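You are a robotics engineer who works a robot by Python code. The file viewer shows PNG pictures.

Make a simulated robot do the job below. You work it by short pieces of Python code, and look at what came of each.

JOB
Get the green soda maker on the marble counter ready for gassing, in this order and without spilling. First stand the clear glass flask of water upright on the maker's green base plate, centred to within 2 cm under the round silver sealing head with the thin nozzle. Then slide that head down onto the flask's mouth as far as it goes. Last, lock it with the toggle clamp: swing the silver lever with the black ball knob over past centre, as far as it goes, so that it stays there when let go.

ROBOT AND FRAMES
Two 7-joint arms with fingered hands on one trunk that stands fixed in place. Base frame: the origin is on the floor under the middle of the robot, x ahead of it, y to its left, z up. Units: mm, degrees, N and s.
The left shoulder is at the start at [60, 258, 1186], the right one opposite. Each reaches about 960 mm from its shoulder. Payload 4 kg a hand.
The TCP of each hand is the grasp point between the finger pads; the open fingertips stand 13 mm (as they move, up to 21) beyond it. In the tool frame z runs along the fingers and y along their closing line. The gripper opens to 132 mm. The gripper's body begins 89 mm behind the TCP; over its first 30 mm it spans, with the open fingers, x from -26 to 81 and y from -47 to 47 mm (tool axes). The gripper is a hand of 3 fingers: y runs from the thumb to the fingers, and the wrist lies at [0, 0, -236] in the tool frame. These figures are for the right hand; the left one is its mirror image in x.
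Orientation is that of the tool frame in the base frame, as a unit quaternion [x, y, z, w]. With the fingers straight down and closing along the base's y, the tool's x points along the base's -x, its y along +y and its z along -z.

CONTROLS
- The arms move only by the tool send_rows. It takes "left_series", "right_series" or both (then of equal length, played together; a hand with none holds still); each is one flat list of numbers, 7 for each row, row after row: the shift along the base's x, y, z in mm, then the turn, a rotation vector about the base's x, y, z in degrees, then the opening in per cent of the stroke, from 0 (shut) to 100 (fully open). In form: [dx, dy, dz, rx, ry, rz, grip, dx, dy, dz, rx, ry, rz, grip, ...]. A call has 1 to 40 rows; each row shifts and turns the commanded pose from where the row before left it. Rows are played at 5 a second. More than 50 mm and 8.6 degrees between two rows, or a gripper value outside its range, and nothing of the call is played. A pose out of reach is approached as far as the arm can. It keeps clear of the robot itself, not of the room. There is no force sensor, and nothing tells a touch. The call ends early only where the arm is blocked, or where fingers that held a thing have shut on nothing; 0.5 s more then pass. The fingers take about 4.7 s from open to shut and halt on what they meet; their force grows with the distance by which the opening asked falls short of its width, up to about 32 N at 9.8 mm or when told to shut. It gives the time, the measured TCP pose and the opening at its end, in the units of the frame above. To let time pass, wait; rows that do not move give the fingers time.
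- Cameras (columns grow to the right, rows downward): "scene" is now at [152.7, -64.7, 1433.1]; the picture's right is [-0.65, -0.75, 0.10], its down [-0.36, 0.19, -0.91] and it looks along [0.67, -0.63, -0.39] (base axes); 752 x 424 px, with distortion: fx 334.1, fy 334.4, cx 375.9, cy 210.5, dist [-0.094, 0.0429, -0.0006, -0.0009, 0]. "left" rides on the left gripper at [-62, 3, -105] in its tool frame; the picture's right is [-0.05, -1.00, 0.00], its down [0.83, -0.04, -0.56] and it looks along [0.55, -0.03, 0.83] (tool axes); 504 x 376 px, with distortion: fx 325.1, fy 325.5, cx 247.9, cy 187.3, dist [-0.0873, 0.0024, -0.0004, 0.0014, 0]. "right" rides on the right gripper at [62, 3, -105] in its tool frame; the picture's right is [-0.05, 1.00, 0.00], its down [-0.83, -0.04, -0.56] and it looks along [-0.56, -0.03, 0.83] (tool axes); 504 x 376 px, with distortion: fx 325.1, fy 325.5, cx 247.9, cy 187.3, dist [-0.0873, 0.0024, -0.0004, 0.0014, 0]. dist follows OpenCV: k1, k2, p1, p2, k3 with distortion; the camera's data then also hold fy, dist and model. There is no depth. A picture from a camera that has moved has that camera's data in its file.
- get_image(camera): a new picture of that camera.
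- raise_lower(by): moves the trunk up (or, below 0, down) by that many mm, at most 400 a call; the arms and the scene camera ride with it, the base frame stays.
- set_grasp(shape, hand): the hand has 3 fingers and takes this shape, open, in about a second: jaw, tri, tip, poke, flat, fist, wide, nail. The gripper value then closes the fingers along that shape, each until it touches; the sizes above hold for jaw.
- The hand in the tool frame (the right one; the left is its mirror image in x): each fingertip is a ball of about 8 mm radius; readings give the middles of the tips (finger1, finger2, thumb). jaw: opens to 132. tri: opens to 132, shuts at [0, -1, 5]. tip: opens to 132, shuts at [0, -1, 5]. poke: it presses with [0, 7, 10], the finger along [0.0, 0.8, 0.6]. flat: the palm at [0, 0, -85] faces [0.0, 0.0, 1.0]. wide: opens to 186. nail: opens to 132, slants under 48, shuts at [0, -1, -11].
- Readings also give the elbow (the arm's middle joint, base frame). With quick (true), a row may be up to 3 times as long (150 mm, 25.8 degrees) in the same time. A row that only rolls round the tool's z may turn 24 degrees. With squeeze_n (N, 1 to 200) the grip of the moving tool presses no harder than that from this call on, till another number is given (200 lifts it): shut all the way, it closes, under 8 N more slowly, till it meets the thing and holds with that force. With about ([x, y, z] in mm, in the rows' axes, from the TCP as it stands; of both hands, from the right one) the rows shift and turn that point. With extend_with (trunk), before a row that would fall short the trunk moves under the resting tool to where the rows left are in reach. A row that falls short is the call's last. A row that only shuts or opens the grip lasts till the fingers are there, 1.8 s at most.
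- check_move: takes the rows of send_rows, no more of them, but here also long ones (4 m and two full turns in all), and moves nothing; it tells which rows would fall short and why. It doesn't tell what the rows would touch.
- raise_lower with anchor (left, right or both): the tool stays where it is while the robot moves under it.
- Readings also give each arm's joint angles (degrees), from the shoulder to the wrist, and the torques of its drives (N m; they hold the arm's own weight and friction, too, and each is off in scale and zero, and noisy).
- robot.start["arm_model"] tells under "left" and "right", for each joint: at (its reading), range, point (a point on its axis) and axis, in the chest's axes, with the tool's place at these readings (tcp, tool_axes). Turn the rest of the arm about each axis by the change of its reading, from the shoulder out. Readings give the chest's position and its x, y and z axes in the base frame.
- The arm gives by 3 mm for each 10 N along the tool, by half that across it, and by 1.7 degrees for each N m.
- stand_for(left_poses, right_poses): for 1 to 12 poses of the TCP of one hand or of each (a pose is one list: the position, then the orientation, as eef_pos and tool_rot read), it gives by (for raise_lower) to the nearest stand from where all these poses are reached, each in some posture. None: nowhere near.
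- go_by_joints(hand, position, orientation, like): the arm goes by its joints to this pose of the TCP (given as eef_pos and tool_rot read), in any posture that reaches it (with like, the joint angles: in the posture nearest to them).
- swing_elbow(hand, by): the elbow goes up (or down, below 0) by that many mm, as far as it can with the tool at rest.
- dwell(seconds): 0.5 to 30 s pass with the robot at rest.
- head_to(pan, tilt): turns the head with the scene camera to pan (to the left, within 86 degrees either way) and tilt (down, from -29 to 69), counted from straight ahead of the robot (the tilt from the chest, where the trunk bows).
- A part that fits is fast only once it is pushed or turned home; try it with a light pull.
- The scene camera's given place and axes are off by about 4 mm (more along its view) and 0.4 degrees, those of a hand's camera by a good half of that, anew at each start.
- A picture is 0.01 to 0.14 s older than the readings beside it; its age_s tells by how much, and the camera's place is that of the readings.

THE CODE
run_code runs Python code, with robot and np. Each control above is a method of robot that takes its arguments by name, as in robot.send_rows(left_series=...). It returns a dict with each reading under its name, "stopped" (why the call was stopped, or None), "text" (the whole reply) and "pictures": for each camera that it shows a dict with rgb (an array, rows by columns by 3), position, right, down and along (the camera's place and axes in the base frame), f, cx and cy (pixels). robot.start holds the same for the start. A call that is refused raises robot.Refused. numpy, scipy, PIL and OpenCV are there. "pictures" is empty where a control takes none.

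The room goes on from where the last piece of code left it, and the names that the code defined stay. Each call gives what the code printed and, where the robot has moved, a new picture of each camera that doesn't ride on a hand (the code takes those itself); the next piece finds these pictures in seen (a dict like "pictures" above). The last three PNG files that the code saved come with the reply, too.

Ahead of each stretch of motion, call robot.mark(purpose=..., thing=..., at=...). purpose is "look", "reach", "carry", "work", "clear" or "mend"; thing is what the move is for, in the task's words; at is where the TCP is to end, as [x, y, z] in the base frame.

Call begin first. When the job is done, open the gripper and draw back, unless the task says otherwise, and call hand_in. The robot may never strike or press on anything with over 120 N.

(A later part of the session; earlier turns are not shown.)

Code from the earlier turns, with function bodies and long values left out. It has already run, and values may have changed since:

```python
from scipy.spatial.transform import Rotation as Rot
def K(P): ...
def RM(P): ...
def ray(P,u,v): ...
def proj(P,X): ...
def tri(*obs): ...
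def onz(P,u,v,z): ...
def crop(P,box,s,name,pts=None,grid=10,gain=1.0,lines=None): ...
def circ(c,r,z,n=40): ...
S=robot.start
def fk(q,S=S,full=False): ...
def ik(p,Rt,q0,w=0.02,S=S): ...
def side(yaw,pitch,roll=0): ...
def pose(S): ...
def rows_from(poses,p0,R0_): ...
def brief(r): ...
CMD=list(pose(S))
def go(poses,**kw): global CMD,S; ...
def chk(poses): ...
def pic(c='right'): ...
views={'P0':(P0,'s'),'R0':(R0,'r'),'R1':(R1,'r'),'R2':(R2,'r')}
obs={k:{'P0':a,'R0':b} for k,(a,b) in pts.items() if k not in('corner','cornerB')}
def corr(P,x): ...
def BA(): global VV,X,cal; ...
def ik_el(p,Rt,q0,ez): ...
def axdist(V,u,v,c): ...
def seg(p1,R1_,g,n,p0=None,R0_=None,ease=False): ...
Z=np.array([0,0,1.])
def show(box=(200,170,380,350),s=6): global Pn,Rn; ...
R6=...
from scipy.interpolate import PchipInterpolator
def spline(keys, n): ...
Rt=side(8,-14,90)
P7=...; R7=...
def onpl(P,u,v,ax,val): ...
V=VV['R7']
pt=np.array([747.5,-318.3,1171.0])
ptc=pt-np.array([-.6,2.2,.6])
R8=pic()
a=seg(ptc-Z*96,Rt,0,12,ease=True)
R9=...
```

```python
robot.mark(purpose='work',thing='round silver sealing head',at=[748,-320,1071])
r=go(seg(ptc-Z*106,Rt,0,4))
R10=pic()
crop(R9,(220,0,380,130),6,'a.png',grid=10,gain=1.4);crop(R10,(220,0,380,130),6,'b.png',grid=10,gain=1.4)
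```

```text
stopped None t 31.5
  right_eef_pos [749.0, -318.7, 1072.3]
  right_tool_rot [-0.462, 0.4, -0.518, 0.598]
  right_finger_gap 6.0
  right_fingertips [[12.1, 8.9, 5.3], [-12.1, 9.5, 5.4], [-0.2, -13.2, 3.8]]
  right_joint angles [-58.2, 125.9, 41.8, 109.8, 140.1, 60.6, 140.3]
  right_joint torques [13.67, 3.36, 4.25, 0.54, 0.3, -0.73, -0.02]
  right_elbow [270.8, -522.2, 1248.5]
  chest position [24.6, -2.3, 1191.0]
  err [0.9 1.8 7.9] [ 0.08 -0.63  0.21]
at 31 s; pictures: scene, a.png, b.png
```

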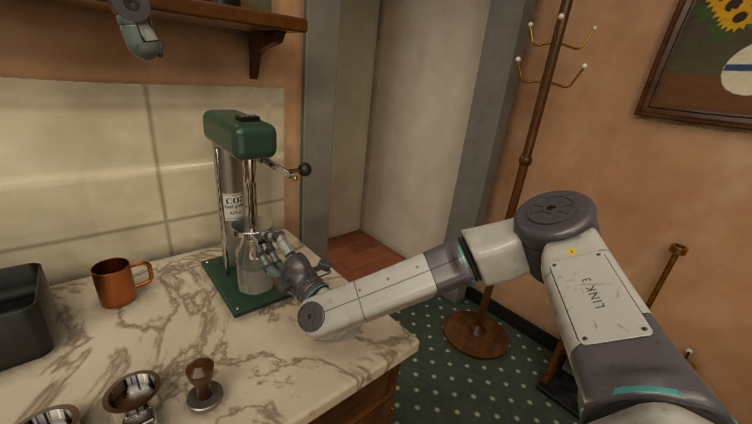

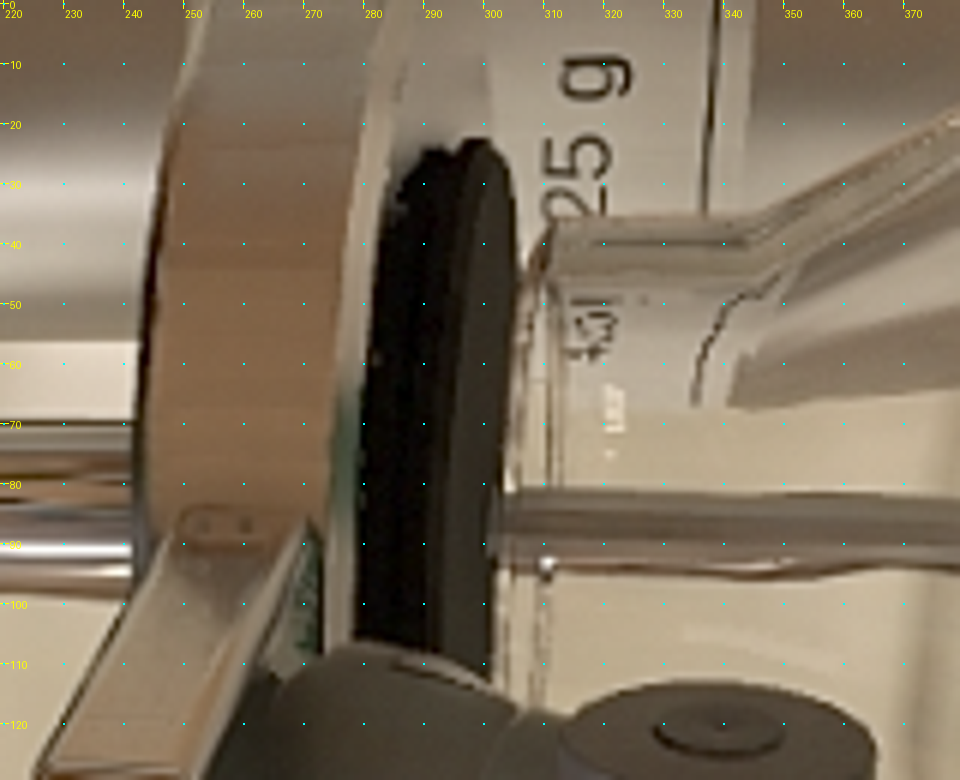

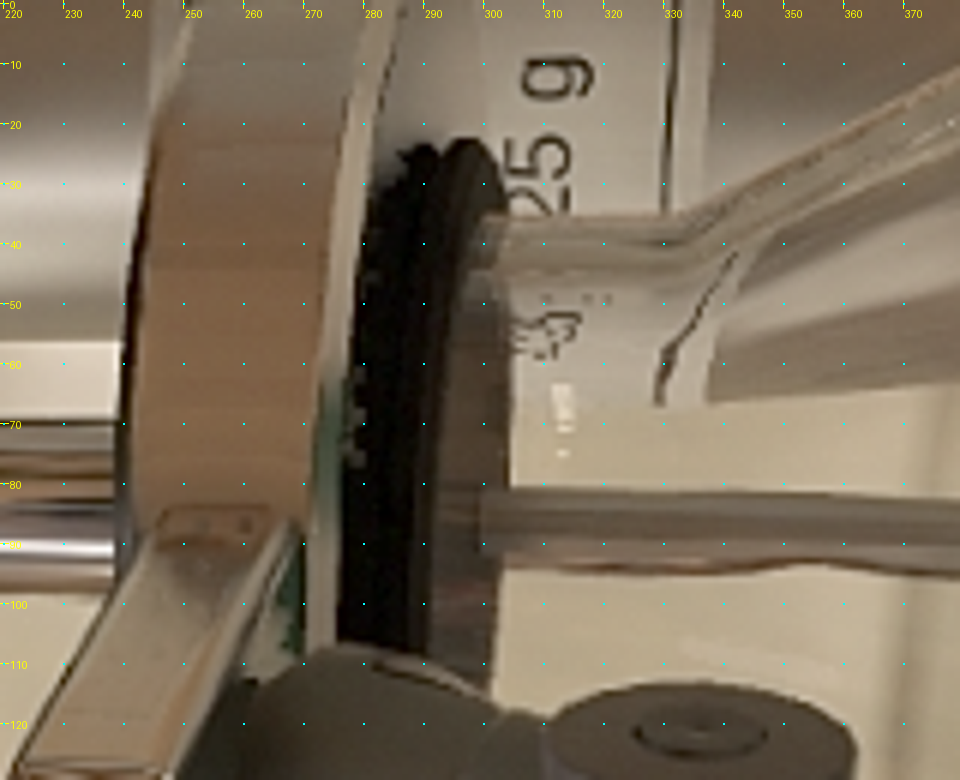

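```python
crop(R8,(115,0,200,65),10,'a.png',grid=10,gain=1.4)
V8=corr(R8,cal['r']);V9=corr(R9,cal['r'])
for y in (-355,-357,-359): print(y,onpl(V8,157.5,16,1,y),onpl(V9,25,29,1,y))
piv=np.array([813.,-389.3,1231.6]);kn=X['knob'].copy()
Ry=lambda a:Rot.from_euler('y',a,degrees=True).as_matrix()
Rk=Ry(72)@side(25,0,90)
ball_t=np.array([0,1.75,5.])
pk=kn-Rk@ball_t
pre3=pk+np.array([-7,-38,18])
c0=np.array([748.1,-320.5,1072.5])
kp=PchipInterpolator([0,2.5,7,11.5,16],np.array([c0,[718,-328,1068],[692,-402,1118],[690,-443,1200],pre3]))
kr=PchipInterpolator([0,2,4,14,16],[0,0.02,.12,.92,1]);kg=PchipInterpolator([0,2,8,16],[24,24,46,46])
rv=Rot.from_matrix(Rk@Rt.T).as_rotvec()
toK=[(kp(t),Rot.from_rotvec(rv*kr(t)).as_matrix()@Rt,float(kg(t))) for t in range(1,17)]
rel=[(c0,Rt,0),(c0,Rt,24)]
def arc(ths,g=0,p0=None,R0_=None):
    p0=pk if p0 is None else p0;R0_=Rk if R0_ is None else R0_
    return [(piv+Ry(-t)@(p0-piv),Ry(-t)@R0_,g) for t in ths]
a=seg(pk,Rk,46,4,*toK[-1][:2]);b=arc(np.linspace(0,105,16)[1:])
w=np.array(rows_from(rel+toK,*CMD)).reshape(-1,7);print(np.linalg.norm(w[:,3:6],axis=1).round(1))
chk(rel+toK+a+b)
def handpts(g):
    h=max(g*1.32,26)/2+8;o=[]
    for x,s in ((12,1),(-12,1),(0,-1)):
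        ch=np.array([[x,s*h,5],[x,s*(h+17),-5],[x,s*min(h+36,68),-30],[x,s*35,-85]])
        for i in range(3): o+=[ch[i]+(ch[i+1]-ch[i])*t for t in np.linspace(0,1,6)]
    o+=[[x,y,z] for x in(-18,0,18) for y in(-38,0,38) for z in(-95,-130)]+[[70,0,-100]]
    return np.array(o)
def dseg(P,a,b):
    a=np.array(a);b=np.array(b);t=np.clip((P-a)@(b-a)/((b-a)@(b-a)),0,1);return np.linalg.norm(P-a-t[:,None]*(b-a),axis=1)
q=np.array(S['right_joint angles'])
for p,R,g in toK+a+b:
    H=p+handpts(g)@R.T;rr=np.linalg.norm(H[:,:2]-[813,-319.5],axis=1)
    d=[np.linalg.norm(H-kn,axis=1).min()-14.5,dseg(H,X['brass'],[813,-347,1231.6]).min()-6,np.hypot(np.maximum(rr-46,0),np.maximum(H[:,2]-1084,0)).min(),np.linalg.norm(np.maximum(np.abs(H-[880,-319.5,1283])-[112,42,42],0),axis=1).min()]
    q,e=ik(p,R,q,S=S);print(p.round(),(np.array(d)-10).round(),q,e)
```

```text
-355 [ 815.1 -355.  1233.2] [ 817.  -355.  1234.7]
-357 [ 806.4 -357.  1228.4] [ 808.5 -357.  1225.1]
-359 [ 797.6 -359.  1223.7] [ 800.  -359.  1215.5]
[0.  0.  0.5 1.2 3.4 5.3 5.7 6.7 7.4 7.9 8.1 8.  7.7 7.  6.1 5.  3.8 3.1]
right hand would fall short: row 18, 20, 22, 32, 33, 34, 35, 36, 37 (row 18: joint 2, 5, 7 at its end (1 is at the shoulder); short by 8.0 mm and 2.0 degrees; another posture of the arm reaches the last pose; with extend_with the robot looks for a place from which the rows are in reach)
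right fingertips at the last pose, as now bent (base frame): [[848.0, -399.0, 1129.0], [839.0, -378.0, 1123.0], [830.0, -389.0, 1144.0]]
[ 734. -322. 1069.] [104.  97.  12. 131.] [-57.3 124.   40.7 112.1 140.4  60.2 139.4] 0.0
[ 723. -326. 1068.] [104.  96.  25. 136.] [-55.4 121.7  39.5 114.6 140.7  58.8 138.5] 0.0
[ 714. -332. 1069.] [ 99.  91.  35. 137.] [-51.3 118.7  37.7 116.9 143.3  53.9 137.1] 0.0
[ 706. -346. 1076.] [ 82.  78.  47. 129.] [-43.5 114.3  34.3 118.7 148.6  44.6 134.3] 0.0
[ 699. -366. 1089.] [ 60.  65.  61. 117.] [-31.5 111.   27.4 118.8 156.8  33.6 130.2] 0.0
[ 694. -386. 1103.] [ 42.  60.  76. 105.] [-16.  115.9  13.9 117.3 164.   24.3 133.2] 0.0
[ 692. -402. 1118.] [30. 62. 89. 96.] [ -8.2 125.4   5.4 115.1 164.   15.5 145.2] 0.0
[ 691. -414. 1134.] [ 23.  68. 102.  89.] [ -5.  131.1   2.8 110.9 164.    3.6 153.2] 0.0
[ 691. -426. 1154.] [ 25.  73. 117.  86.] [ -3.9 134.3   3.  104.8 164.  -10.3 158.6] 0.0
[ 690. -436. 1174.] [ 31.  79. 135.  85.] [ -5.  136.3   5.2  97.1 164.  -24.7 162.6] 0.0
[ 690. -442. 1192.] [ 32.  81. 151.  85.] [ -8.1 137.9   8.9  88.6 164.  -38.3 165.6] 0.0
[ 690. -443. 1207.] [ 31.  78. 164.  83.] [-12.4 139.6  13.1  80.  164.  -50.4 168.1] 0.0
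[ 692. -443. 1221.] [ 31.  71. 174.  80.] [-17.5 141.4  17.6  71.  164.  -61.3 169.9] 0.0
[ 694. -441. 1233.] [ 32.  65. 179.  76.] [-22.6 143.4  21.9  62.1 164.  -70.7 171.2] 0.0
[ 698. -437. 1245.] [ 33.  60. 184.  70.] [-27.5 145.8  25.7  53.4 164.  -78.6 172. ] 1.1
[ 702. -430. 1254.] [ 28.  55. 187.  62.] [-31.4 147.   29.8  46.8 163.2 -84.6 172. ] 8.9
[ 704. -420. 1250.] [ 21.  44. 179.  52.] [-30.7 147.   29.   49.1 163.9 -82.8 172. ] 12.0
[ 705. -411. 1245.] [ 16.  35. 172.  43.] [-30.6 147.   29.1  50.6 164.  -81.5 172. ] 15.1
[ 707. -401. 1241.] [ 14.  25. 165.  33.] [-30.5 147.   29.3  52.  164.  -80.2 172. ] 18.4
[ 709. -392. 1236.] [ 14.  16. 158.  23.] [-30.5 147.   29.5  53.4 164.  -79.  172. ] 21.8
[ 709. -392. 1224.] [ -3.  19. 147.  32.] [-24.9 145.2  25.3  64.  164.  -67.7 172. ] 7.8
[ 711. -392. 1211.] [  1.  28. 134.  33.] [-19.8 142.3  22.   74.3 163.3 -55.9 171. ] 0.0
[ 714. -392. 1199.] [  7.  31. 120.  35.] [-16.8 139.2  19.8  81.8 162.3 -45.4 167.9] 0.0
[ 719. -392. 1187.] [  9.  33. 107.  37.] [-15.1 136.   18.4  87.8 161.3 -35.6 164.2] 0.0
[ 725. -392. 1176.] [ 3. 36. 94. 40.] [-14.8 132.4  18.1  92.4 160.2 -26.4 159.9] 0.0
[ 732. -392. 1166.] [ 1. 39. 80. 43.] [-16.1 128.2  19.3  95.7 158.7 -18.2 154.9] 0.0
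[ 741. -392. 1156.] [ 4. 42. 66. 46.] [-19.7 123.   23.1  97.8 156.6 -11.1 149.2] 0.0
[ 751. -392. 1148.] [11. 45. 53. 50.] [-27.2 116.9  31.3  98.6 153.4  -5.7 143. ] 0.0
[ 761. -392. 1141.] [21. 49. 40. 53.] [-42.8 110.5  48.5  98.4 148.9  -2.4 136.6] 0.0
[ 773. -392. 1135.] [30. 53. 28. 57.] [-66.  107.4  68.6 100.5 111.5   5.9 162.8] 0.1
[ 785. -392. 1131.] [40. 57. 18. 62.] [-66.  110.8  61.7  97.8  99.6  19.1 172. ] 1.5
[ 797. -392. 1129.] [50. 62. 11. 66.] [-66.  115.4  56.1  93.7  98.5  31.2 172. ] 5.1
[ 810. -392. 1127.] [59. 66.  8. 71.] [-66.  121.3  49.9  88.3  99.2  43.5 172. ] 8.4
[ 823. -392. 1128.] [68. 70. 11. 76.] [-66.  128.6  42.9  82.  102.4  55.8 172. ] 12.8
[ 835. -392. 1130.] [77. 70. 18. 78.] [-66.  136.5  35.1  75.6 108.2  67.4 172. ] 20.7
at 31 s; pictures: scene, a.png
```

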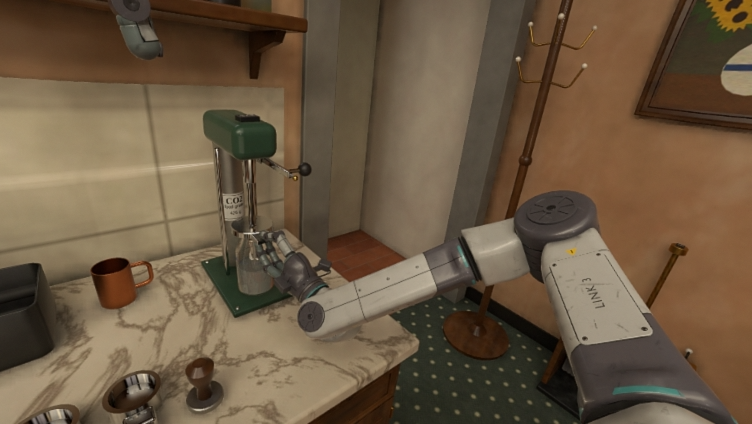

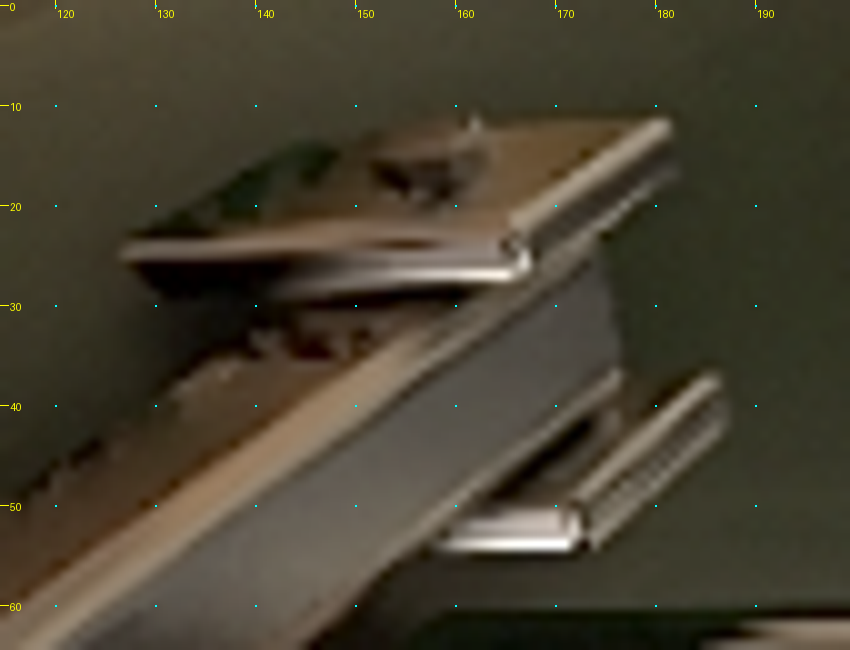

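```python
def plan(pit,yaw,roll,fr,thend=105):
    Rk=Ry(pit)@side(yaw,0,roll);pk=kn-Rk@ball_t
    pre3=pk-Rk[:,2]*32+Rk[:,0]*12
    kp=PchipInterpolator([0,2.5,7,11.5,16],np.array([c0,[718,-328,1068],[680,-395,1115],[668,-432,1195],pre3]))
    rv=Rot.from_matrix(Rk@Rt.T).as_rotvec()
    toK=[(kp(t),Rot.from_rotvec(rv*kr(t)).as_matrix()@Rt,float(kg(t))) for t in range(1,17)]
    a=seg(pk,Rk,46,4,*toK[-1][:2])
    b=[(piv+Ry(-t)@(kn-piv)-Ry(-t*fr)@Rk@ball_t,Ry(-t*fr)@Rk,0) for t in np.linspace(0,thend,16)[1:]]
    return toK,a,b
import time
t0=time.time()
for pit in (55,65):
  for yaw in (18,28):
    for roll in (50,70):
      for fr in (.8,1):
        toK,a,b=plan(pit,yaw,roll,fr)
        t=robot.check_move(right_series=rows_from(rel+toK+a+b,*CMD))['text'].split('\n')[0]
        print(pit,yaw,roll,fr,t[:190])
print(time.time()-t0)
```

```text
55 18 50 0.8 every row is in reach
55 18 50 1 right hand would fall short: row 36, 37 (row 36: joint 1, 2 at its end (1 is at the shoulder); short by 7.0 mm and 4.0 degrees; another posture of the arm reaches the last pose; with extend_
55 18 70 0.8 every row is in reach
55 18 70 1 right hand would fall short: row 36, 37 (row 36: joint 1, 2 at its end (1 is at the shoulder); short by 7.0 mm and 3.0 degrees; another posture of the arm reaches the last pose; with extend_
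55 28 50 0.8 right hand would fall short: row 32, 33, 34, 35, 36, 37 (row 32: joint 1, 5 at its end (1 is at the shoulder); short by 10.0 mm and 4.0 degrees; another posture of the arm reaches the last p
55 28 50 1 right hand would fall short: row 30, 31, 32, 33, 34, 35, 36, 37 (row 30: joint 1, 5 at its end (1 is at the shoulder); short by 5.0 mm and 2.0 degrees; another posture of the arm reaches the
55 28 70 0.8 right hand would fall short: row 32, 33, 34, 35, 36, 37 (row 32: joint 1, 5 at its end (1 is at the shoulder); short by 10.0 mm and 4.0 degrees; another posture of the arm reaches the last p
55 28 70 1 right hand would fall short: row 30, 31, 32, 33, 34, 35, 36, 37 (row 30: joint 1, 5 at its end (1 is at the shoulder); short by 5.0 mm and 2.0 degrees; another posture of the arm reaches the
65 18 50 0.8 every row is in reach
65 18 50 1 right hand would fall short: row 37 (row 37: joint 1, 2 at its end (1 is at the shoulder); short by 6.0 mm and 3.0 degrees; another posture of the arm reaches the last pose; with extend_with
65 18 70 0.8 every row is in reach
65 18 70 1 right hand would fall short: row 37 (row 37: joint 1, 2 at its end (1 is at the shoulder); short by 5.0 mm and 3.0 degrees; another posture of the arm reaches the last pose; with extend_with
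65 28 50 0.8 right hand would fall short: row 33, 34, 35, 36, 37 (row 33: joint 1, 5 at its end (1 is at the shoulder); short by 3.0 mm and 1.0 degrees; another posture of the arm reaches the last pose; 
65 28 50 1 right hand would fall short: row 32, 33, 34, 35, 36, 37 (row 32: joint 1, 5 at its end (1 is at the shoulder); short by 14.0 mm and 8.0 degrees; another posture of the arm reaches the last p
65 28 70 0.8 right hand would fall short: row 33, 34, 35, 36, 37 (row 33: joint 1, 5 at its end (1 is at the shoulder); short by 3.0 mm and 1.0 degrees; another posture of the arm reaches the last pose; 
65 28 70 1 right hand would fall short: row 32, 33, 34, 35, 36, 37 (row 32: joint 1, 5 at its end (1 is at the shoulder); short by 14.0 mm and 8.0 degrees; another posture of the arm reaches the last p
7.948206901550293
at 31 s; pictures: scene
```

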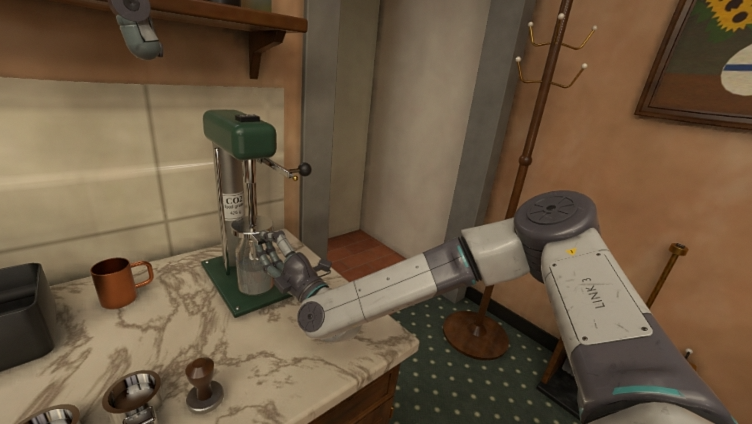

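```python
for cfg in [(68,15,55,.88,112),(72,15,55,.88,112),(68,11,55,.88,112),(68,19,55,.88,112),(68,15,55,.95,108),(72,12,55,.95,108),(76,15,55,1,105)]:
    toK,a,b=plan(*cfg)
    print(cfg,robot.check_move(right_series=rows_from(rel+toK+a+b,*CMD))['text'].split('\n')[0][:170])
toK,a,b=plan(68,15,55,.88)
ths=[0]*20+list(np.linspace(0,105,16)[1:])
q=np.array(S['right_joint angles'])
for (p,R,g),t in zip(toK+a+b,ths):
    H=p+handpts(g)@R.T;rr=np.linalg.norm(H[:,:2]-[813,-319.5],axis=1);k=piv+Ry(-t)@(kn-piv);br=piv+Ry(-t)@(X['brass']-piv)
    d=[np.linalg.norm(H-k,axis=1).min()-14.5,dseg(H,k,k+[0,40,0]).min()-4.5,dseg(H,br,[813,-347,1231.6]).min()-6,np.hypot(np.maximum(rr-46,0),np.maximum(H[:,2]-1084,0)).min(),np.linalg.norm(np.maximum(np.abs(H-[880,-319.5,1283])-[112,42,42],0),axis=1).min()]
    q,e=ik(p,R,q,S=S);print(p.round(),(np.array(d)-10).round(),q,e)
w=np.array(rows_from(rel+toK,*CMD)).reshape(-1,7);print(np.linalg.norm(w[:,3:6],axis=1).round(1))
```

```text
(68, 15, 55, 0.88, 112) every row is in reach
(72, 15, 55, 0.88, 112) every row is in reach
(68, 11, 55, 0.88, 112) right hand would fall short: row 28, 29 (row 28: joint 2, 7 at its end (1 is at the shoulder); short by 7.0 mm and 4.0 degrees; another posture of the arm reaches the las
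(68, 19, 55, 0.88, 112) every row is in reach
(68, 15, 55, 0.95, 108) every row is in reach
(72, 12, 55, 0.95, 108) right hand would fall short: row 29 (row 29: joint 2, 7 at its end (1 is at the shoulder); short by 13.0 mm and 7.0 degrees; another posture of the arm reaches the last p
(76, 15, 55, 1, 105) every row is in reach
[ 735. -322. 1069.] [104. 100.  97.  11. 131.] [-57.3 124.1  40.7 111.9 140.2  60.1 139.4] 0.0
[ 723. -326. 1068.] [104. 102.  97.  24. 136.] [-55.4 121.8  39.3 114.4 140.1  58.7 138.2] 0.0
[ 713. -332. 1069.] [100.  99.  92.  36. 138.] [-51.1 118.6  37.  116.9 141.5  53.8 136.1] 0.0
[ 703. -345. 1076.] [ 87.  89.  79.  50. 132.] [-43.  113.9  32.8 119.1 144.9  44.5 132.3] 0.0
[ 693. -363. 1087.] [ 68.  75.  64.  65. 123.] [-30.6 110.2  25.2 119.9 150.8  33.5 127.3] 0.0
[ 686. -381. 1101.] [ 52.  61.  53.  83. 112.] [-14.6 113.2  12.1 119.2 157.1  23.9 126.5] 0.0
[ 680. -395. 1115.] [ 38.  48.  48.  99. 103.] [ -5.7 120.    4.5 117.3 161.1  14.6 129.1] 0.0
[ 676. -406. 1130.] [ 25.  35.  44. 113.  95.] [ -1.7 126.8   1.3 114.2 163.2   4.3 132.7] 0.0
[ 672. -417. 1148.] [ 13.  23.  46. 129.  88.] [ 1.000e-01  1.322e+02  5.000e-01  1.098e+02  1.636e+02 -7.300e+00
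  1.361e+02] 0.0
[ 670. -426. 1168.] [  6.  16.  48. 145.  83.] [ -0.  136.1   1.5 104.3 163.1 -19.3 138.7] 0.0
[ 668. -431. 1186.] [  1.  11.  48. 157.  79.] [ -1.6 139.2   3.8  98.  162.6 -30.9 140.5] 0.0
[ 669. -432. 1203.] [  0.  10.  47. 166.  74.] [ -4.5 142.    6.8  91.4 162.2 -41.4 141.5] 0.0
[ 673. -430. 1220.] [ -1.   9.  46. 173.  66.] [ -8.4 144.6  10.1  84.1 162.1 -50.9 142. ] 0.0
[ 681. -425. 1235.] [  0.  10.  45. 180.  54.] [-12.8 147.   13.9  76.4 161.5 -59.2 142.6] 0.0
[ 691. -418. 1251.] [ 11.  21.  44. 186.  40.] [-17.9 147.   21.3  69.2 156.6 -66.9 145.3] 0.0
[ 704. -408. 1266.] [ 24.  34.  44. 193.  22.] [-24.1 147.   31.   61.6 150.1 -74.6 148.2] 0.0
[ 705. -403. 1259.] [ 19.  29.  36. 185.  19.] [-24.  146.9  30.7  63.1 150.1 -73.3 148.7] 0.0
[ 706. -399. 1251.] [ 16.  26.  28. 177.  16.] [-23.9 146.9  30.4  64.5 150.1 -72.  149.2] 0.0
[ 707. -395. 1244.] [ 14.  22.  19. 169.  14.] [-23.9 146.9  30.1  65.8 150.  -70.7 149.6] 0.0
[ 708. -390. 1237.] [ 14.  19.  11. 161.  13.] [-24.  146.9  29.8  67.  150.  -69.5 150. ] 0.0
[ 708. -390. 1224.] [ -2.   4.  15. 147.  27.] [-19.3 143.8  26.4  76.9 147.9 -58.7 150.6] 0.0
[ 710. -390. 1211.] [ -2.   4.  15. 134.  29.] [-15.5 141.4  22.7  85.1 145.6 -48.2 151. ] 0.0
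[ 713. -390. 1199.] [ -2.   4.  15. 120.  31.] [-12.7 140.   18.9  91.9 143.3 -37.6 151.2] 0.0
[ 718. -390. 1187.] [ -2.   4.  15. 107.  32.] [-11.  139.6  15.   97.3 141.4 -26.8 151.2] 0.0
[ 724. -390. 1176.] [-2.  4. 15. 93. 34.] [-10.4 140.   11.3 101.5 140.3 -15.7 150.6] 0.0
[ 732. -390. 1166.] [-2.  4. 15. 80. 37.] [-11.3 141.1   8.2 104.4 140.3  -4.6 149. ] 0.0
[ 740. -390. 1156.] [-2.  4. 15. 67. 40.] [-13.4 141.9   6.5 106.  141.1   5.9 146.3] 0.0
[ 750. -390. 1148.] [-2.  4. 15. 54. 43.] [-16.7 141.6   6.3 106.4 141.6  15.4 143. ] 0.0
[ 761. -390. 1141.] [-2.  4. 15. 43. 47.] [-20.9 140.5   7.5 105.9 141.1  23.9 139.9] 0.0
[ 772. -390. 1135.] [-2.  4. 14. 34. 52.] [-25.9 139.1   9.7 104.5 139.4  31.8 137.4] 0.0
[ 784. -390. 1131.] [-2.  4. 14. 27. 56.] [-31.7 138.2  12.5 102.  136.8  39.3 136. ] 0.0
[ 797. -390. 1129.] [-2.  4. 14. 24. 61.] [-37.9 138.1  15.5  98.5 134.   46.5 135.4] 0.0
[ 810. -390. 1128.] [-2.  4. 14. 23. 66.] [-44.3 138.8  18.5  94.  131.4  53.4 135.4] 0.0
[ 822. -390. 1128.] [-2.  4. 14. 27. 71.] [-50.7 140.4  21.4  88.3 129.2  59.9 135.9] 0.0
[ 835. -390. 1130.] [-2.  4. 14. 33. 74.] [-57.1 142.6  24.3  81.4 127.5  65.8 136.8] 0.0
[0.  0.  0.5 1.2 3.2 5.  5.4 6.3 7.  7.4 7.6 7.5 7.2 6.6 5.8 4.7 3.6 2.9]
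at 31 s; pictures: scene
```

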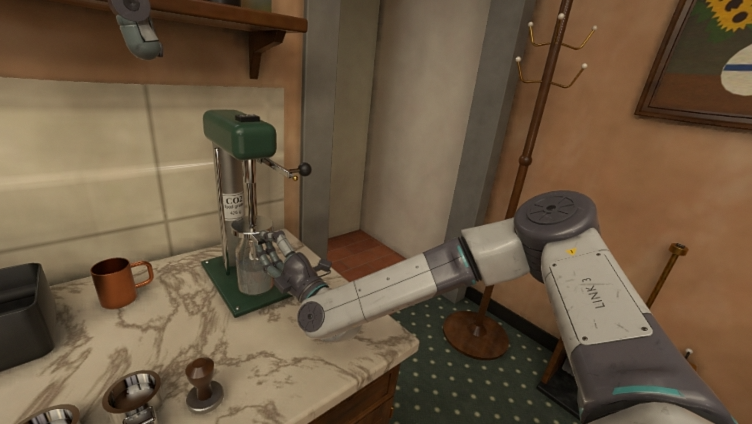

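```python
kg=PchipInterpolator([0,2,8,16],[24,24,42,42])
def plan(pit,yaw,roll,fr,thend=105):
    Rk=Ry(pit)@side(yaw,0,roll);pk=kn-Rk@ball_t
    pre3=pk-Rk[:,2]*12+Rk[:,0]*42
    kp=PchipInterpolator([0,2.5,7,12,16],np.array([c0,[718,-328,1068],[698,-405,1112],[712,-448,1195],pre3]))
    rv=Rot.from_matrix(Rk@Rt.T).as_rotvec()
    toK=[(kp(t),Rot.from_rotvec(rv*kr(t)).as_matrix()@Rt,float(kg(t))) for t in range(1,17)]
    a=seg(pk,Rk,42,4,*toK[-1][:2])
    b=[(piv+Ry(-t)@(kn-piv)-Ry(-t*fr)@Rk@ball_t,Ry(-t*fr)@Rk,0) for t in np.linspace(0,thend,16)[1:]]
    return toK,a,b
for cfg in [(72,17,62,.92,112),(72,15,62,.92,112),(72,19,62,.92,112),(72,17,62,1,102)]:
    toK,a,b=plan(*cfg)
    print(cfg,robot.check_move(right_series=rows_from(rel+toK+a+b,*CMD))['text'].split('\n')[0][:170])
toK,a,b=plan(72,17,62,.92)
for (p,R,g),t in zip(toK+a+b,ths):
    H=p+handpts(g)@R.T;rr=np.linalg.norm(H[:,:2]-[813,-319.5],axis=1);k=piv+Ry(-t)@(kn-piv);br=piv+Ry(-t)@(X['brass']-piv)
    d=[np.linalg.norm(H-k,axis=1).min()-14.5,dseg(H,k,k+[0,40,0]).min()-4.5,dseg(H,br,[813,-347,1231.6]).min()-6,np.hypot(np.maximum(rr-46,0),np.maximum(H[:,2]-1084,0)).min(),np.linalg.norm(np.maximum(np.abs(H-[880,-319.5,1283])-[112,42,42],0),axis=1).min()]
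    print(p.round(),(np.array(d)-10).round())
box=np.array([[x,y,z] for x in np.linspace(768,992,15) for y in(-361.5,-277.5) for z in(1241,1325)])
crop(VV['P0'],(190,95,320,200),6,'a.png',pts=box);crop(VV['R1'],(290,100,430,240),5,'b.png',pts=box);crop(VV['R0'],(230,300,350,376),6,'c.png',pts=box)
```

```text
(72, 17, 62, 0.92, 112) every row is in reach
(72, 15, 62, 0.92, 112) every row is in reach
(72, 19, 62, 0.92, 112) every row is in reach
(72, 17, 62, 1, 102) every row is in reach
[ 734. -322. 1069.] [104. 100.  97.  12. 132.]
[ 722. -326. 1068.] [104. 102.  97.  25. 137.]
[ 715. -332. 1069.] [ 99.  99.  92.  35. 137.]
[ 708. -347. 1075.] [ 84.  87.  80.  45. 130.]
[ 703. -368. 1086.] [ 64.  72.  67.  58. 118.]
[ 699. -389. 1099.] [ 44.  54.  60.  74. 107.]
[ 698. -405. 1112.] [30. 40. 59. 88. 97.]
[ 699. -417. 1126.] [18. 28. 59. 99. 88.]
[ 701. -428. 1143.] [ 13.  23.  62. 111.  79.]
[ 705. -438. 1162.] [ 18.  28.  67. 125.  73.]
[ 708. -445. 1179.] [ 26.  36.  69. 138.  69.]
[ 712. -448. 1195.] [ 31.  41.  68. 149.  64.]
[ 715. -447. 1209.] [ 31.  41.  66. 155.  59.]
[ 719. -444. 1221.] [ 31.  41.  63. 161.  53.]
[ 723. -438. 1233.] [ 31.  41.  59. 166.  46.]
[ 727. -429. 1244.] [ 22.  32.  52. 170.  36.]
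[ 722. -420. 1242.] [ 16.  26.  43. 167.  26.]
[ 718. -410. 1240.] [ 11.  21.  33. 164.  17.]
[ 713. -400. 1239.] [ 10.  20.  23. 161.   9.]
[ 708. -390. 1237.] [ 12.  19.  14. 159.   6.]
[ 709. -390. 1224.] [ -2.   6.  18. 148.  21.]
[ 710. -390. 1211.] [ -2.   6.  17. 135.  25.]
[ 714. -390. 1199.] [ -2.   6.  17. 121.  27.]
[ 718. -390. 1187.] [ -2.   6.  17. 107.  28.]
[ 725. -390. 1176.] [-2.  6. 17. 94. 30.]
[ 732. -390. 1166.] [-2.  6. 17. 80. 33.]
[ 741. -390. 1156.] [-2.  6. 17. 66. 35.]
[ 750. -390. 1148.] [-2.  6. 17. 54. 39.]
[ 761. -390. 1141.] [-2.  6. 17. 42. 43.]
[ 772. -390. 1136.] [-2.  6. 17. 33. 48.]
[ 784. -390. 1132.] [-2.  6. 17. 26. 53.]
[ 797. -390. 1129.] [-2.  6. 17. 21. 58.]
[ 810. -390. 1128.] [-2.  6. 17. 21. 63.]
[ 822. -390. 1128.] [-2.  6. 17. 24. 67.]
[ 835. -390. 1130.] [-2.  6. 17. 30. 71.]
at 31 s; pictures: scene, a.png, b.png, c.png
```

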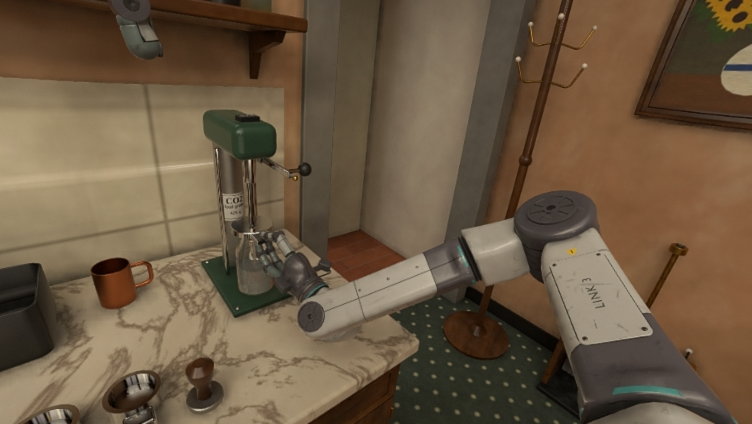

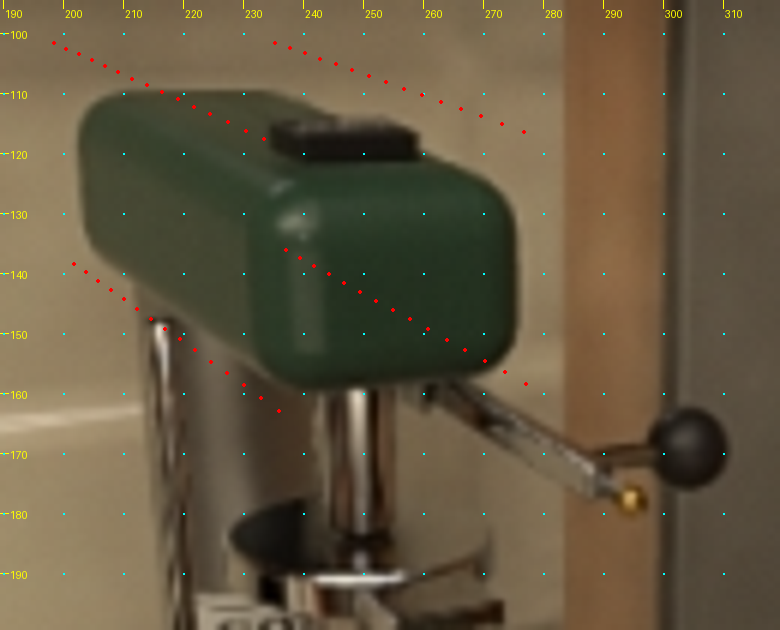

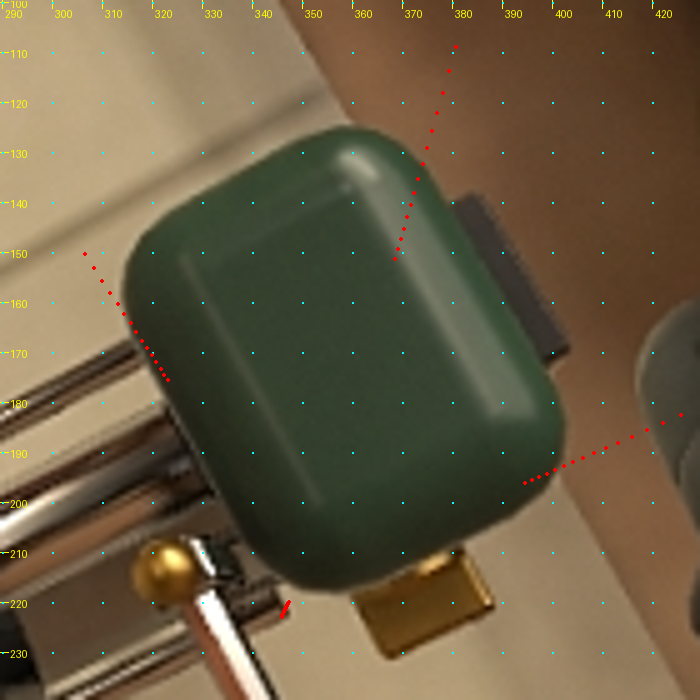

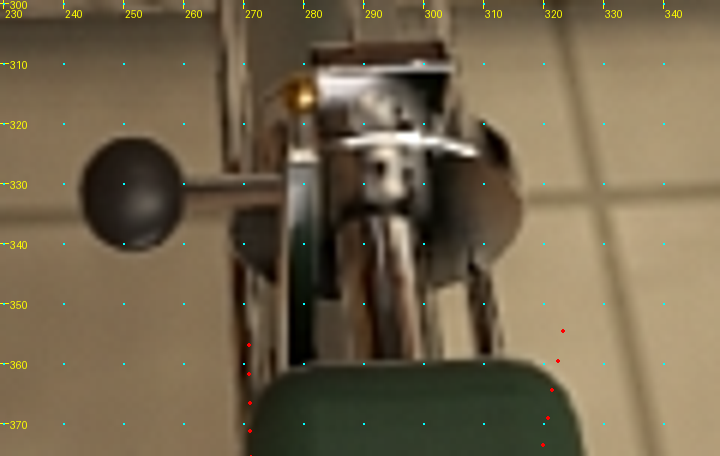

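```python
toK,a,b=plan(72,17,62,.92)
for i,dy in zip(range(5,11),(2,4,6,6,4,2)): toK[i]=(toK[i][0]-[dy*.5,dy,0],toK[i][1],toK[i][2])
rel=[(c0,Rt,8),(c0,Rt,24)]
if chk(rel+toK+a+b):
    robot.mark(purpose='clear',thing='round silver sealing head',at=toK[2][0].round().tolist())
    r=go(rel+toK[:3])
    R11=pic();crop(R11,(0,0,504,376),2,'a.png',grid=50,gain=1.2)
    if not r['stopped']:
        robot.mark(purpose='reach',thing='black ball knob of the lever',at=a[-1][0].round().tolist())
        r=go(toK[3:])
        R12=pic();crop(corr(R12,cal['r']),(0,0,504,376),2,'r.png',grid=50,pts=np.array([kn,X['brass']]))
        P12=pic('scene');crop(P12,(190,60,420,330),4,'s.png',grid=10)
```

```text
every row is in reach
right fingertips at the last pose, as now bent (base frame): [[843.0, -402.0, 1133.0], [842.0, -382.0, 1120.0], [831.0, -383.0, 1143.0]]
stopped None t 33.8
  right_eef_pos [712.9, -331.7, 1070.9]
  right_tool_rot [-0.497, 0.416, -0.494, 0.579]
  right_finger_gap 33.2
  right_fingertips [[12.2, 24.7, 4.7], [-12.2, 23.7, 4.4], [0.4, -26.0, 4.6]]
  right_joint angles [-50.2, 117.8, 37.4, 117.8, 142.6, 53.1, 135.3]
  right_joint torques [18.37, 4.29, 8.08, -1.16, -0.58, 0.38, -0.07]
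  right_elbow [225.1, -549.5, 1254.3]
  chest position [25.3, -2.2, 1190.6]
  err [-1.7  0.3  2. ] [0.11 0.08 0.06]
stopped None t 36.9
  right_eef_pos [725.7, -429.7, 1245.2]
  right_tool_rot [0.848, -0.485, 0.056, -0.206]
  right_finger_gap 55.4
  right_fingertips [[12.4, 35.8, 4.3], [-12.8, 35.2, 5.3], [0.1, -36.8, 4.0]]
  right_joint angles [-37.6, 144.6, 49.1, 48.2, 139.2, -85.3, 155.1]
  right_joint torques [24.71, 5.9, 5.48, -6.14, -0.29, 0.17, -0.09]
  right_elbow [284.8, -434.5, 1372.2]
  chest position [25.5, -2.1, 1191.1]
  err [-1.4 -0.3  1.6] [ 0.23  0.11 -0.19]
at 37 s; pictures: scene, a.png, r.png, s.png
```

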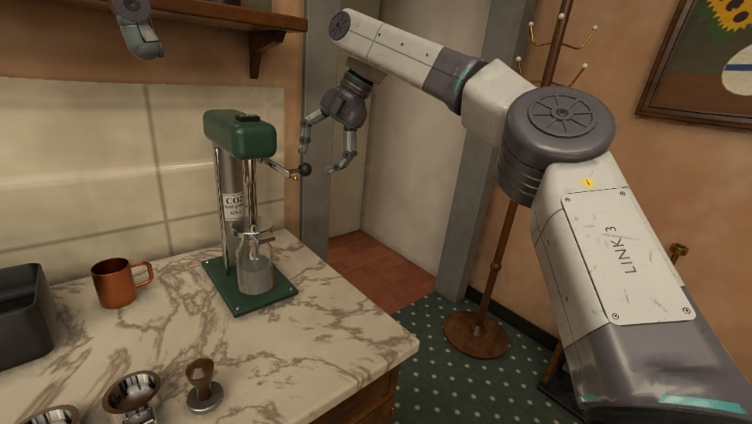

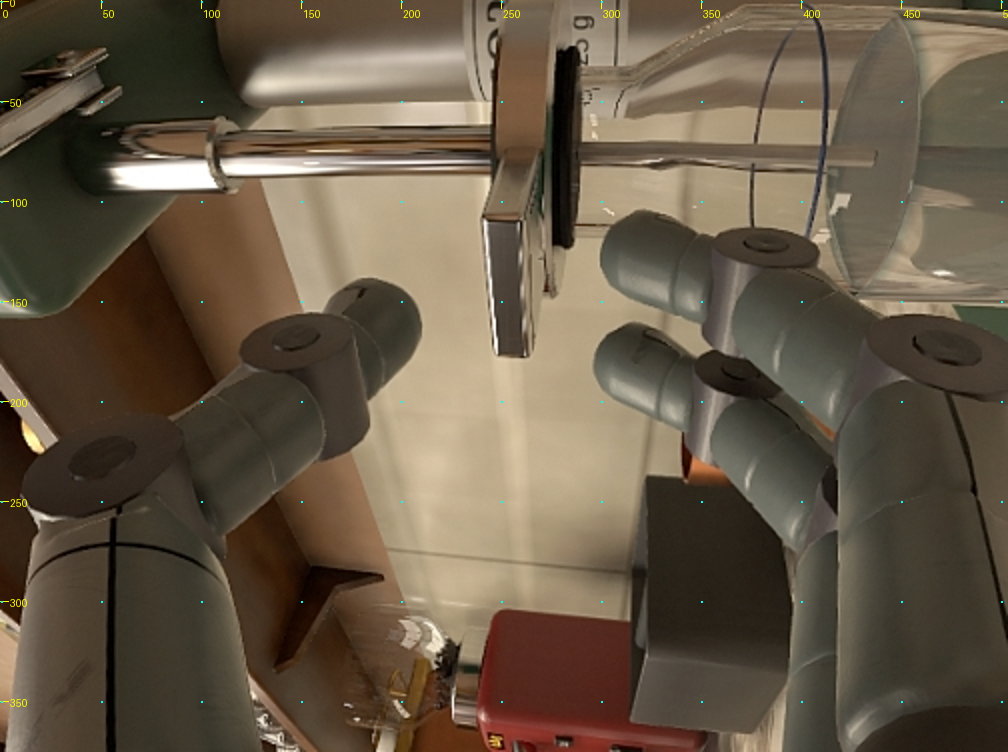

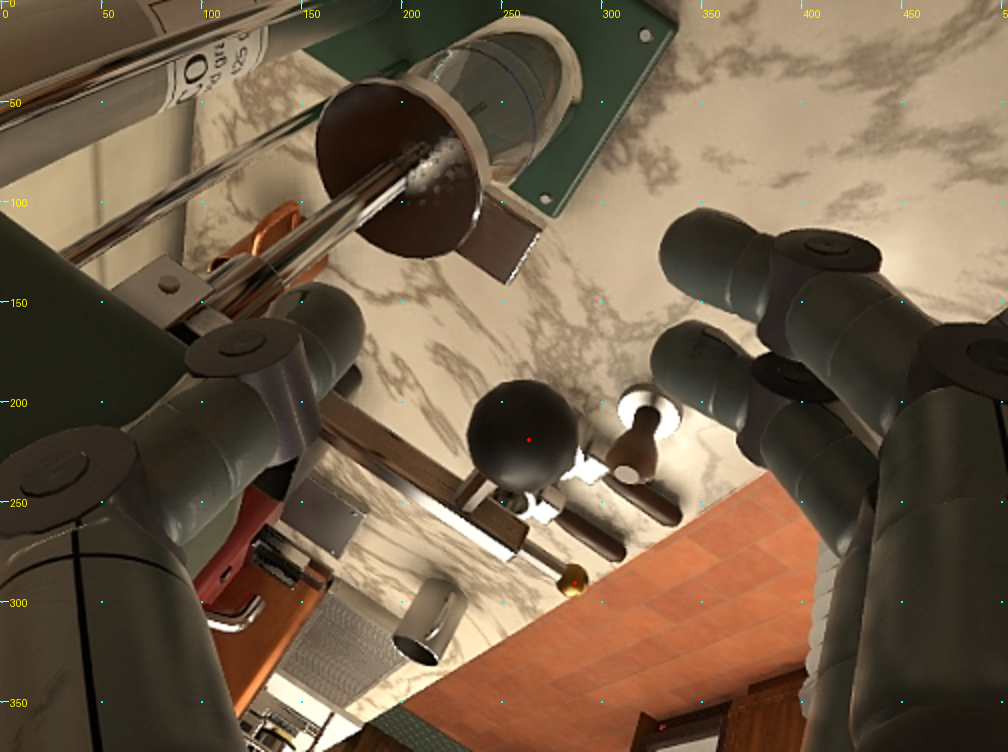

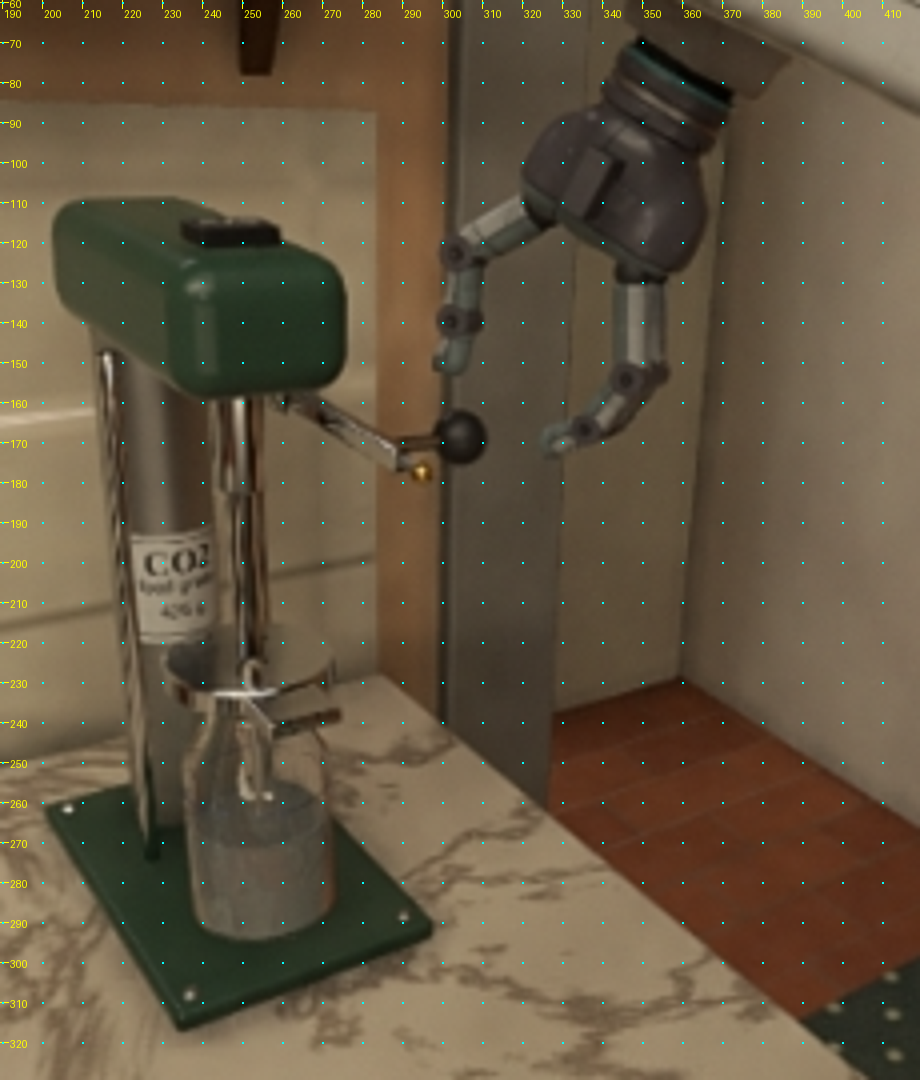

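```python
views['R12']=(R12,'r');views['R8']=(R8,'r');views['R11']=(R11,'r')
obs['knob']['R12']=(261,217);obs['brass']['R12']=(285.3,289.5);obs['screwFL']['R12']=(272.3,98.8)
obs['pin']={'R12':(84,141.8),'R8':(157.5,16),'R11':(35,28.3)}
obs['tabR']['R8']=(228.8,131.5);obs['tabL']['R8']=(239.5,216.5)
BA()
o,d1=ray(VV['R12'],233.2,217);o,d2=ray(VV['R12'],288.8,217);print('knob r',np.linalg.norm(X['knob']-o)*np.sin(np.arccos(d1@d2)/2))
p,R=pose(S)
tips=p+np.array(S['right_fingertips'])@R.T
crop(VV['R12'],(50,80,400,310),3,'a.png',grid=20,pts=np.vstack([tips,X['knob'],X['pin'],X['brass']]),gain=1.3)
print(R.T@(X['knob']-p))
```

```text
cost 22.257863346672643 {'s': array([-0.08,  3.57, -0.6 ,  0.12, -0.12,  0.02]), 'r': array([-2.57,  1.36,  2.04, -0.01, -0.  , -0.1 ])}
knob [ 709.6 -389.6 1231.7] 0.1
brass [ 670.  -347.1 1231.6] 0.1
mouth [ 665.  -365.5 1048.9] 0.8
screwFL [ 759.2 -252.3  915. ] 0.5
screwBL [ 978.9 -251.7  915. ] 0.7
screwBR [ 980.4 -385.3  914.9] 0.3
postL [ 893.4 -278.9  918.4] 0.2
postR [ 892.8 -359.   918.4] 0.6
nozzle [ 814.3 -319.8 1075. ] 0.4
tabL [ 738.6 -300.1 1176.4] 0.7
tabR [ 740.3 -337.7 1176.2] 0.4
headc [ 814.2 -318.9 1178. ] 0.6
mouth2 [ 813.8 -319.2 1063.9] 0.2
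pin [ 814.6 -355.8 1231.7] 0.4
knob r 13.552423683531655
[-40.91339046   0.50692608  19.38853397]
at 37 s; pictures: a.png
```

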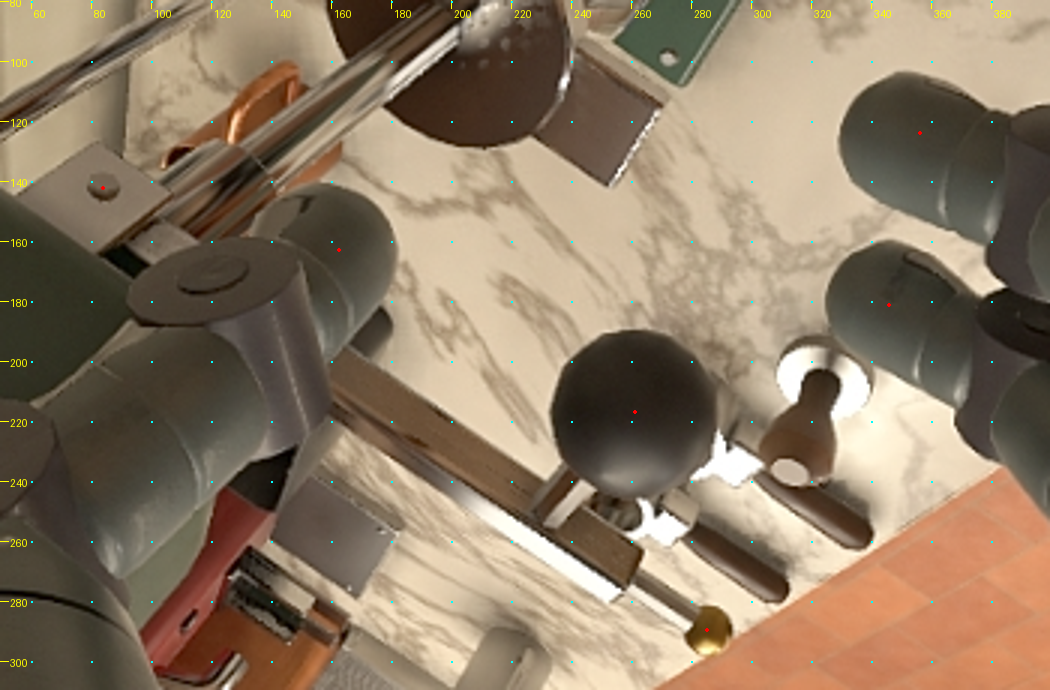

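```python
kn=X['knob'].copy();piv=np.array([814.4,-389.3,1231.7])
Rk=CMD[1].copy();ball_t=np.array([0,1.5,4.5])
pk=kn-Rk@ball_t
off=np.array([-1.4,0.5,1.2])
r=go(seg(pk-off,Rk,34,5,ease=True))
p,R=pose(S);print(R.T@(kn-p))
R13=pic();tips=p+np.array(S['right_fingertips'])@R.T
crop(corr(R13,cal['r']),(50,40,420,300),3,'a.png',grid=20,pts=np.vstack([tips,kn,X['pin'],X['brass']]),gain=1.3)
P13=pic('scene');crop(corr(P13,cal['s']),(240,90,380,220),7,'s.png',grid=10,pts=np.vstack([tips,kn]),gain=1.2)
```

```text
stopped None t 38.1
  right_eef_pos [710.6, -389.9, 1237.4]
  right_tool_rot [0.848, -0.485, 0.057, -0.206]
  right_finger_gap 45.3
  right_fingertips [[12.5, 30.8, 5.3], [-12.3, 31.4, 4.7], [-0.4, -31.9, 4.1]]
  right_joint angles [-35.3, 138.6, 54.7, 63.6, 132.1, -81.5, 165.0]
  right_joint torques [24.36, 5.44, 6.53, -5.29, -0.36, 0.25, -0.03]
  right_elbow [262.6, -463.8, 1368.6]
  chest position [25.5, -1.9, 1190.5]
  err [-0.3  0.8  2.2] [ 0.18  0.01 -0.22]
[-0.18070211  2.98510054  5.00380481]
at 38 s; pictures: scene, a.png, s.png
```

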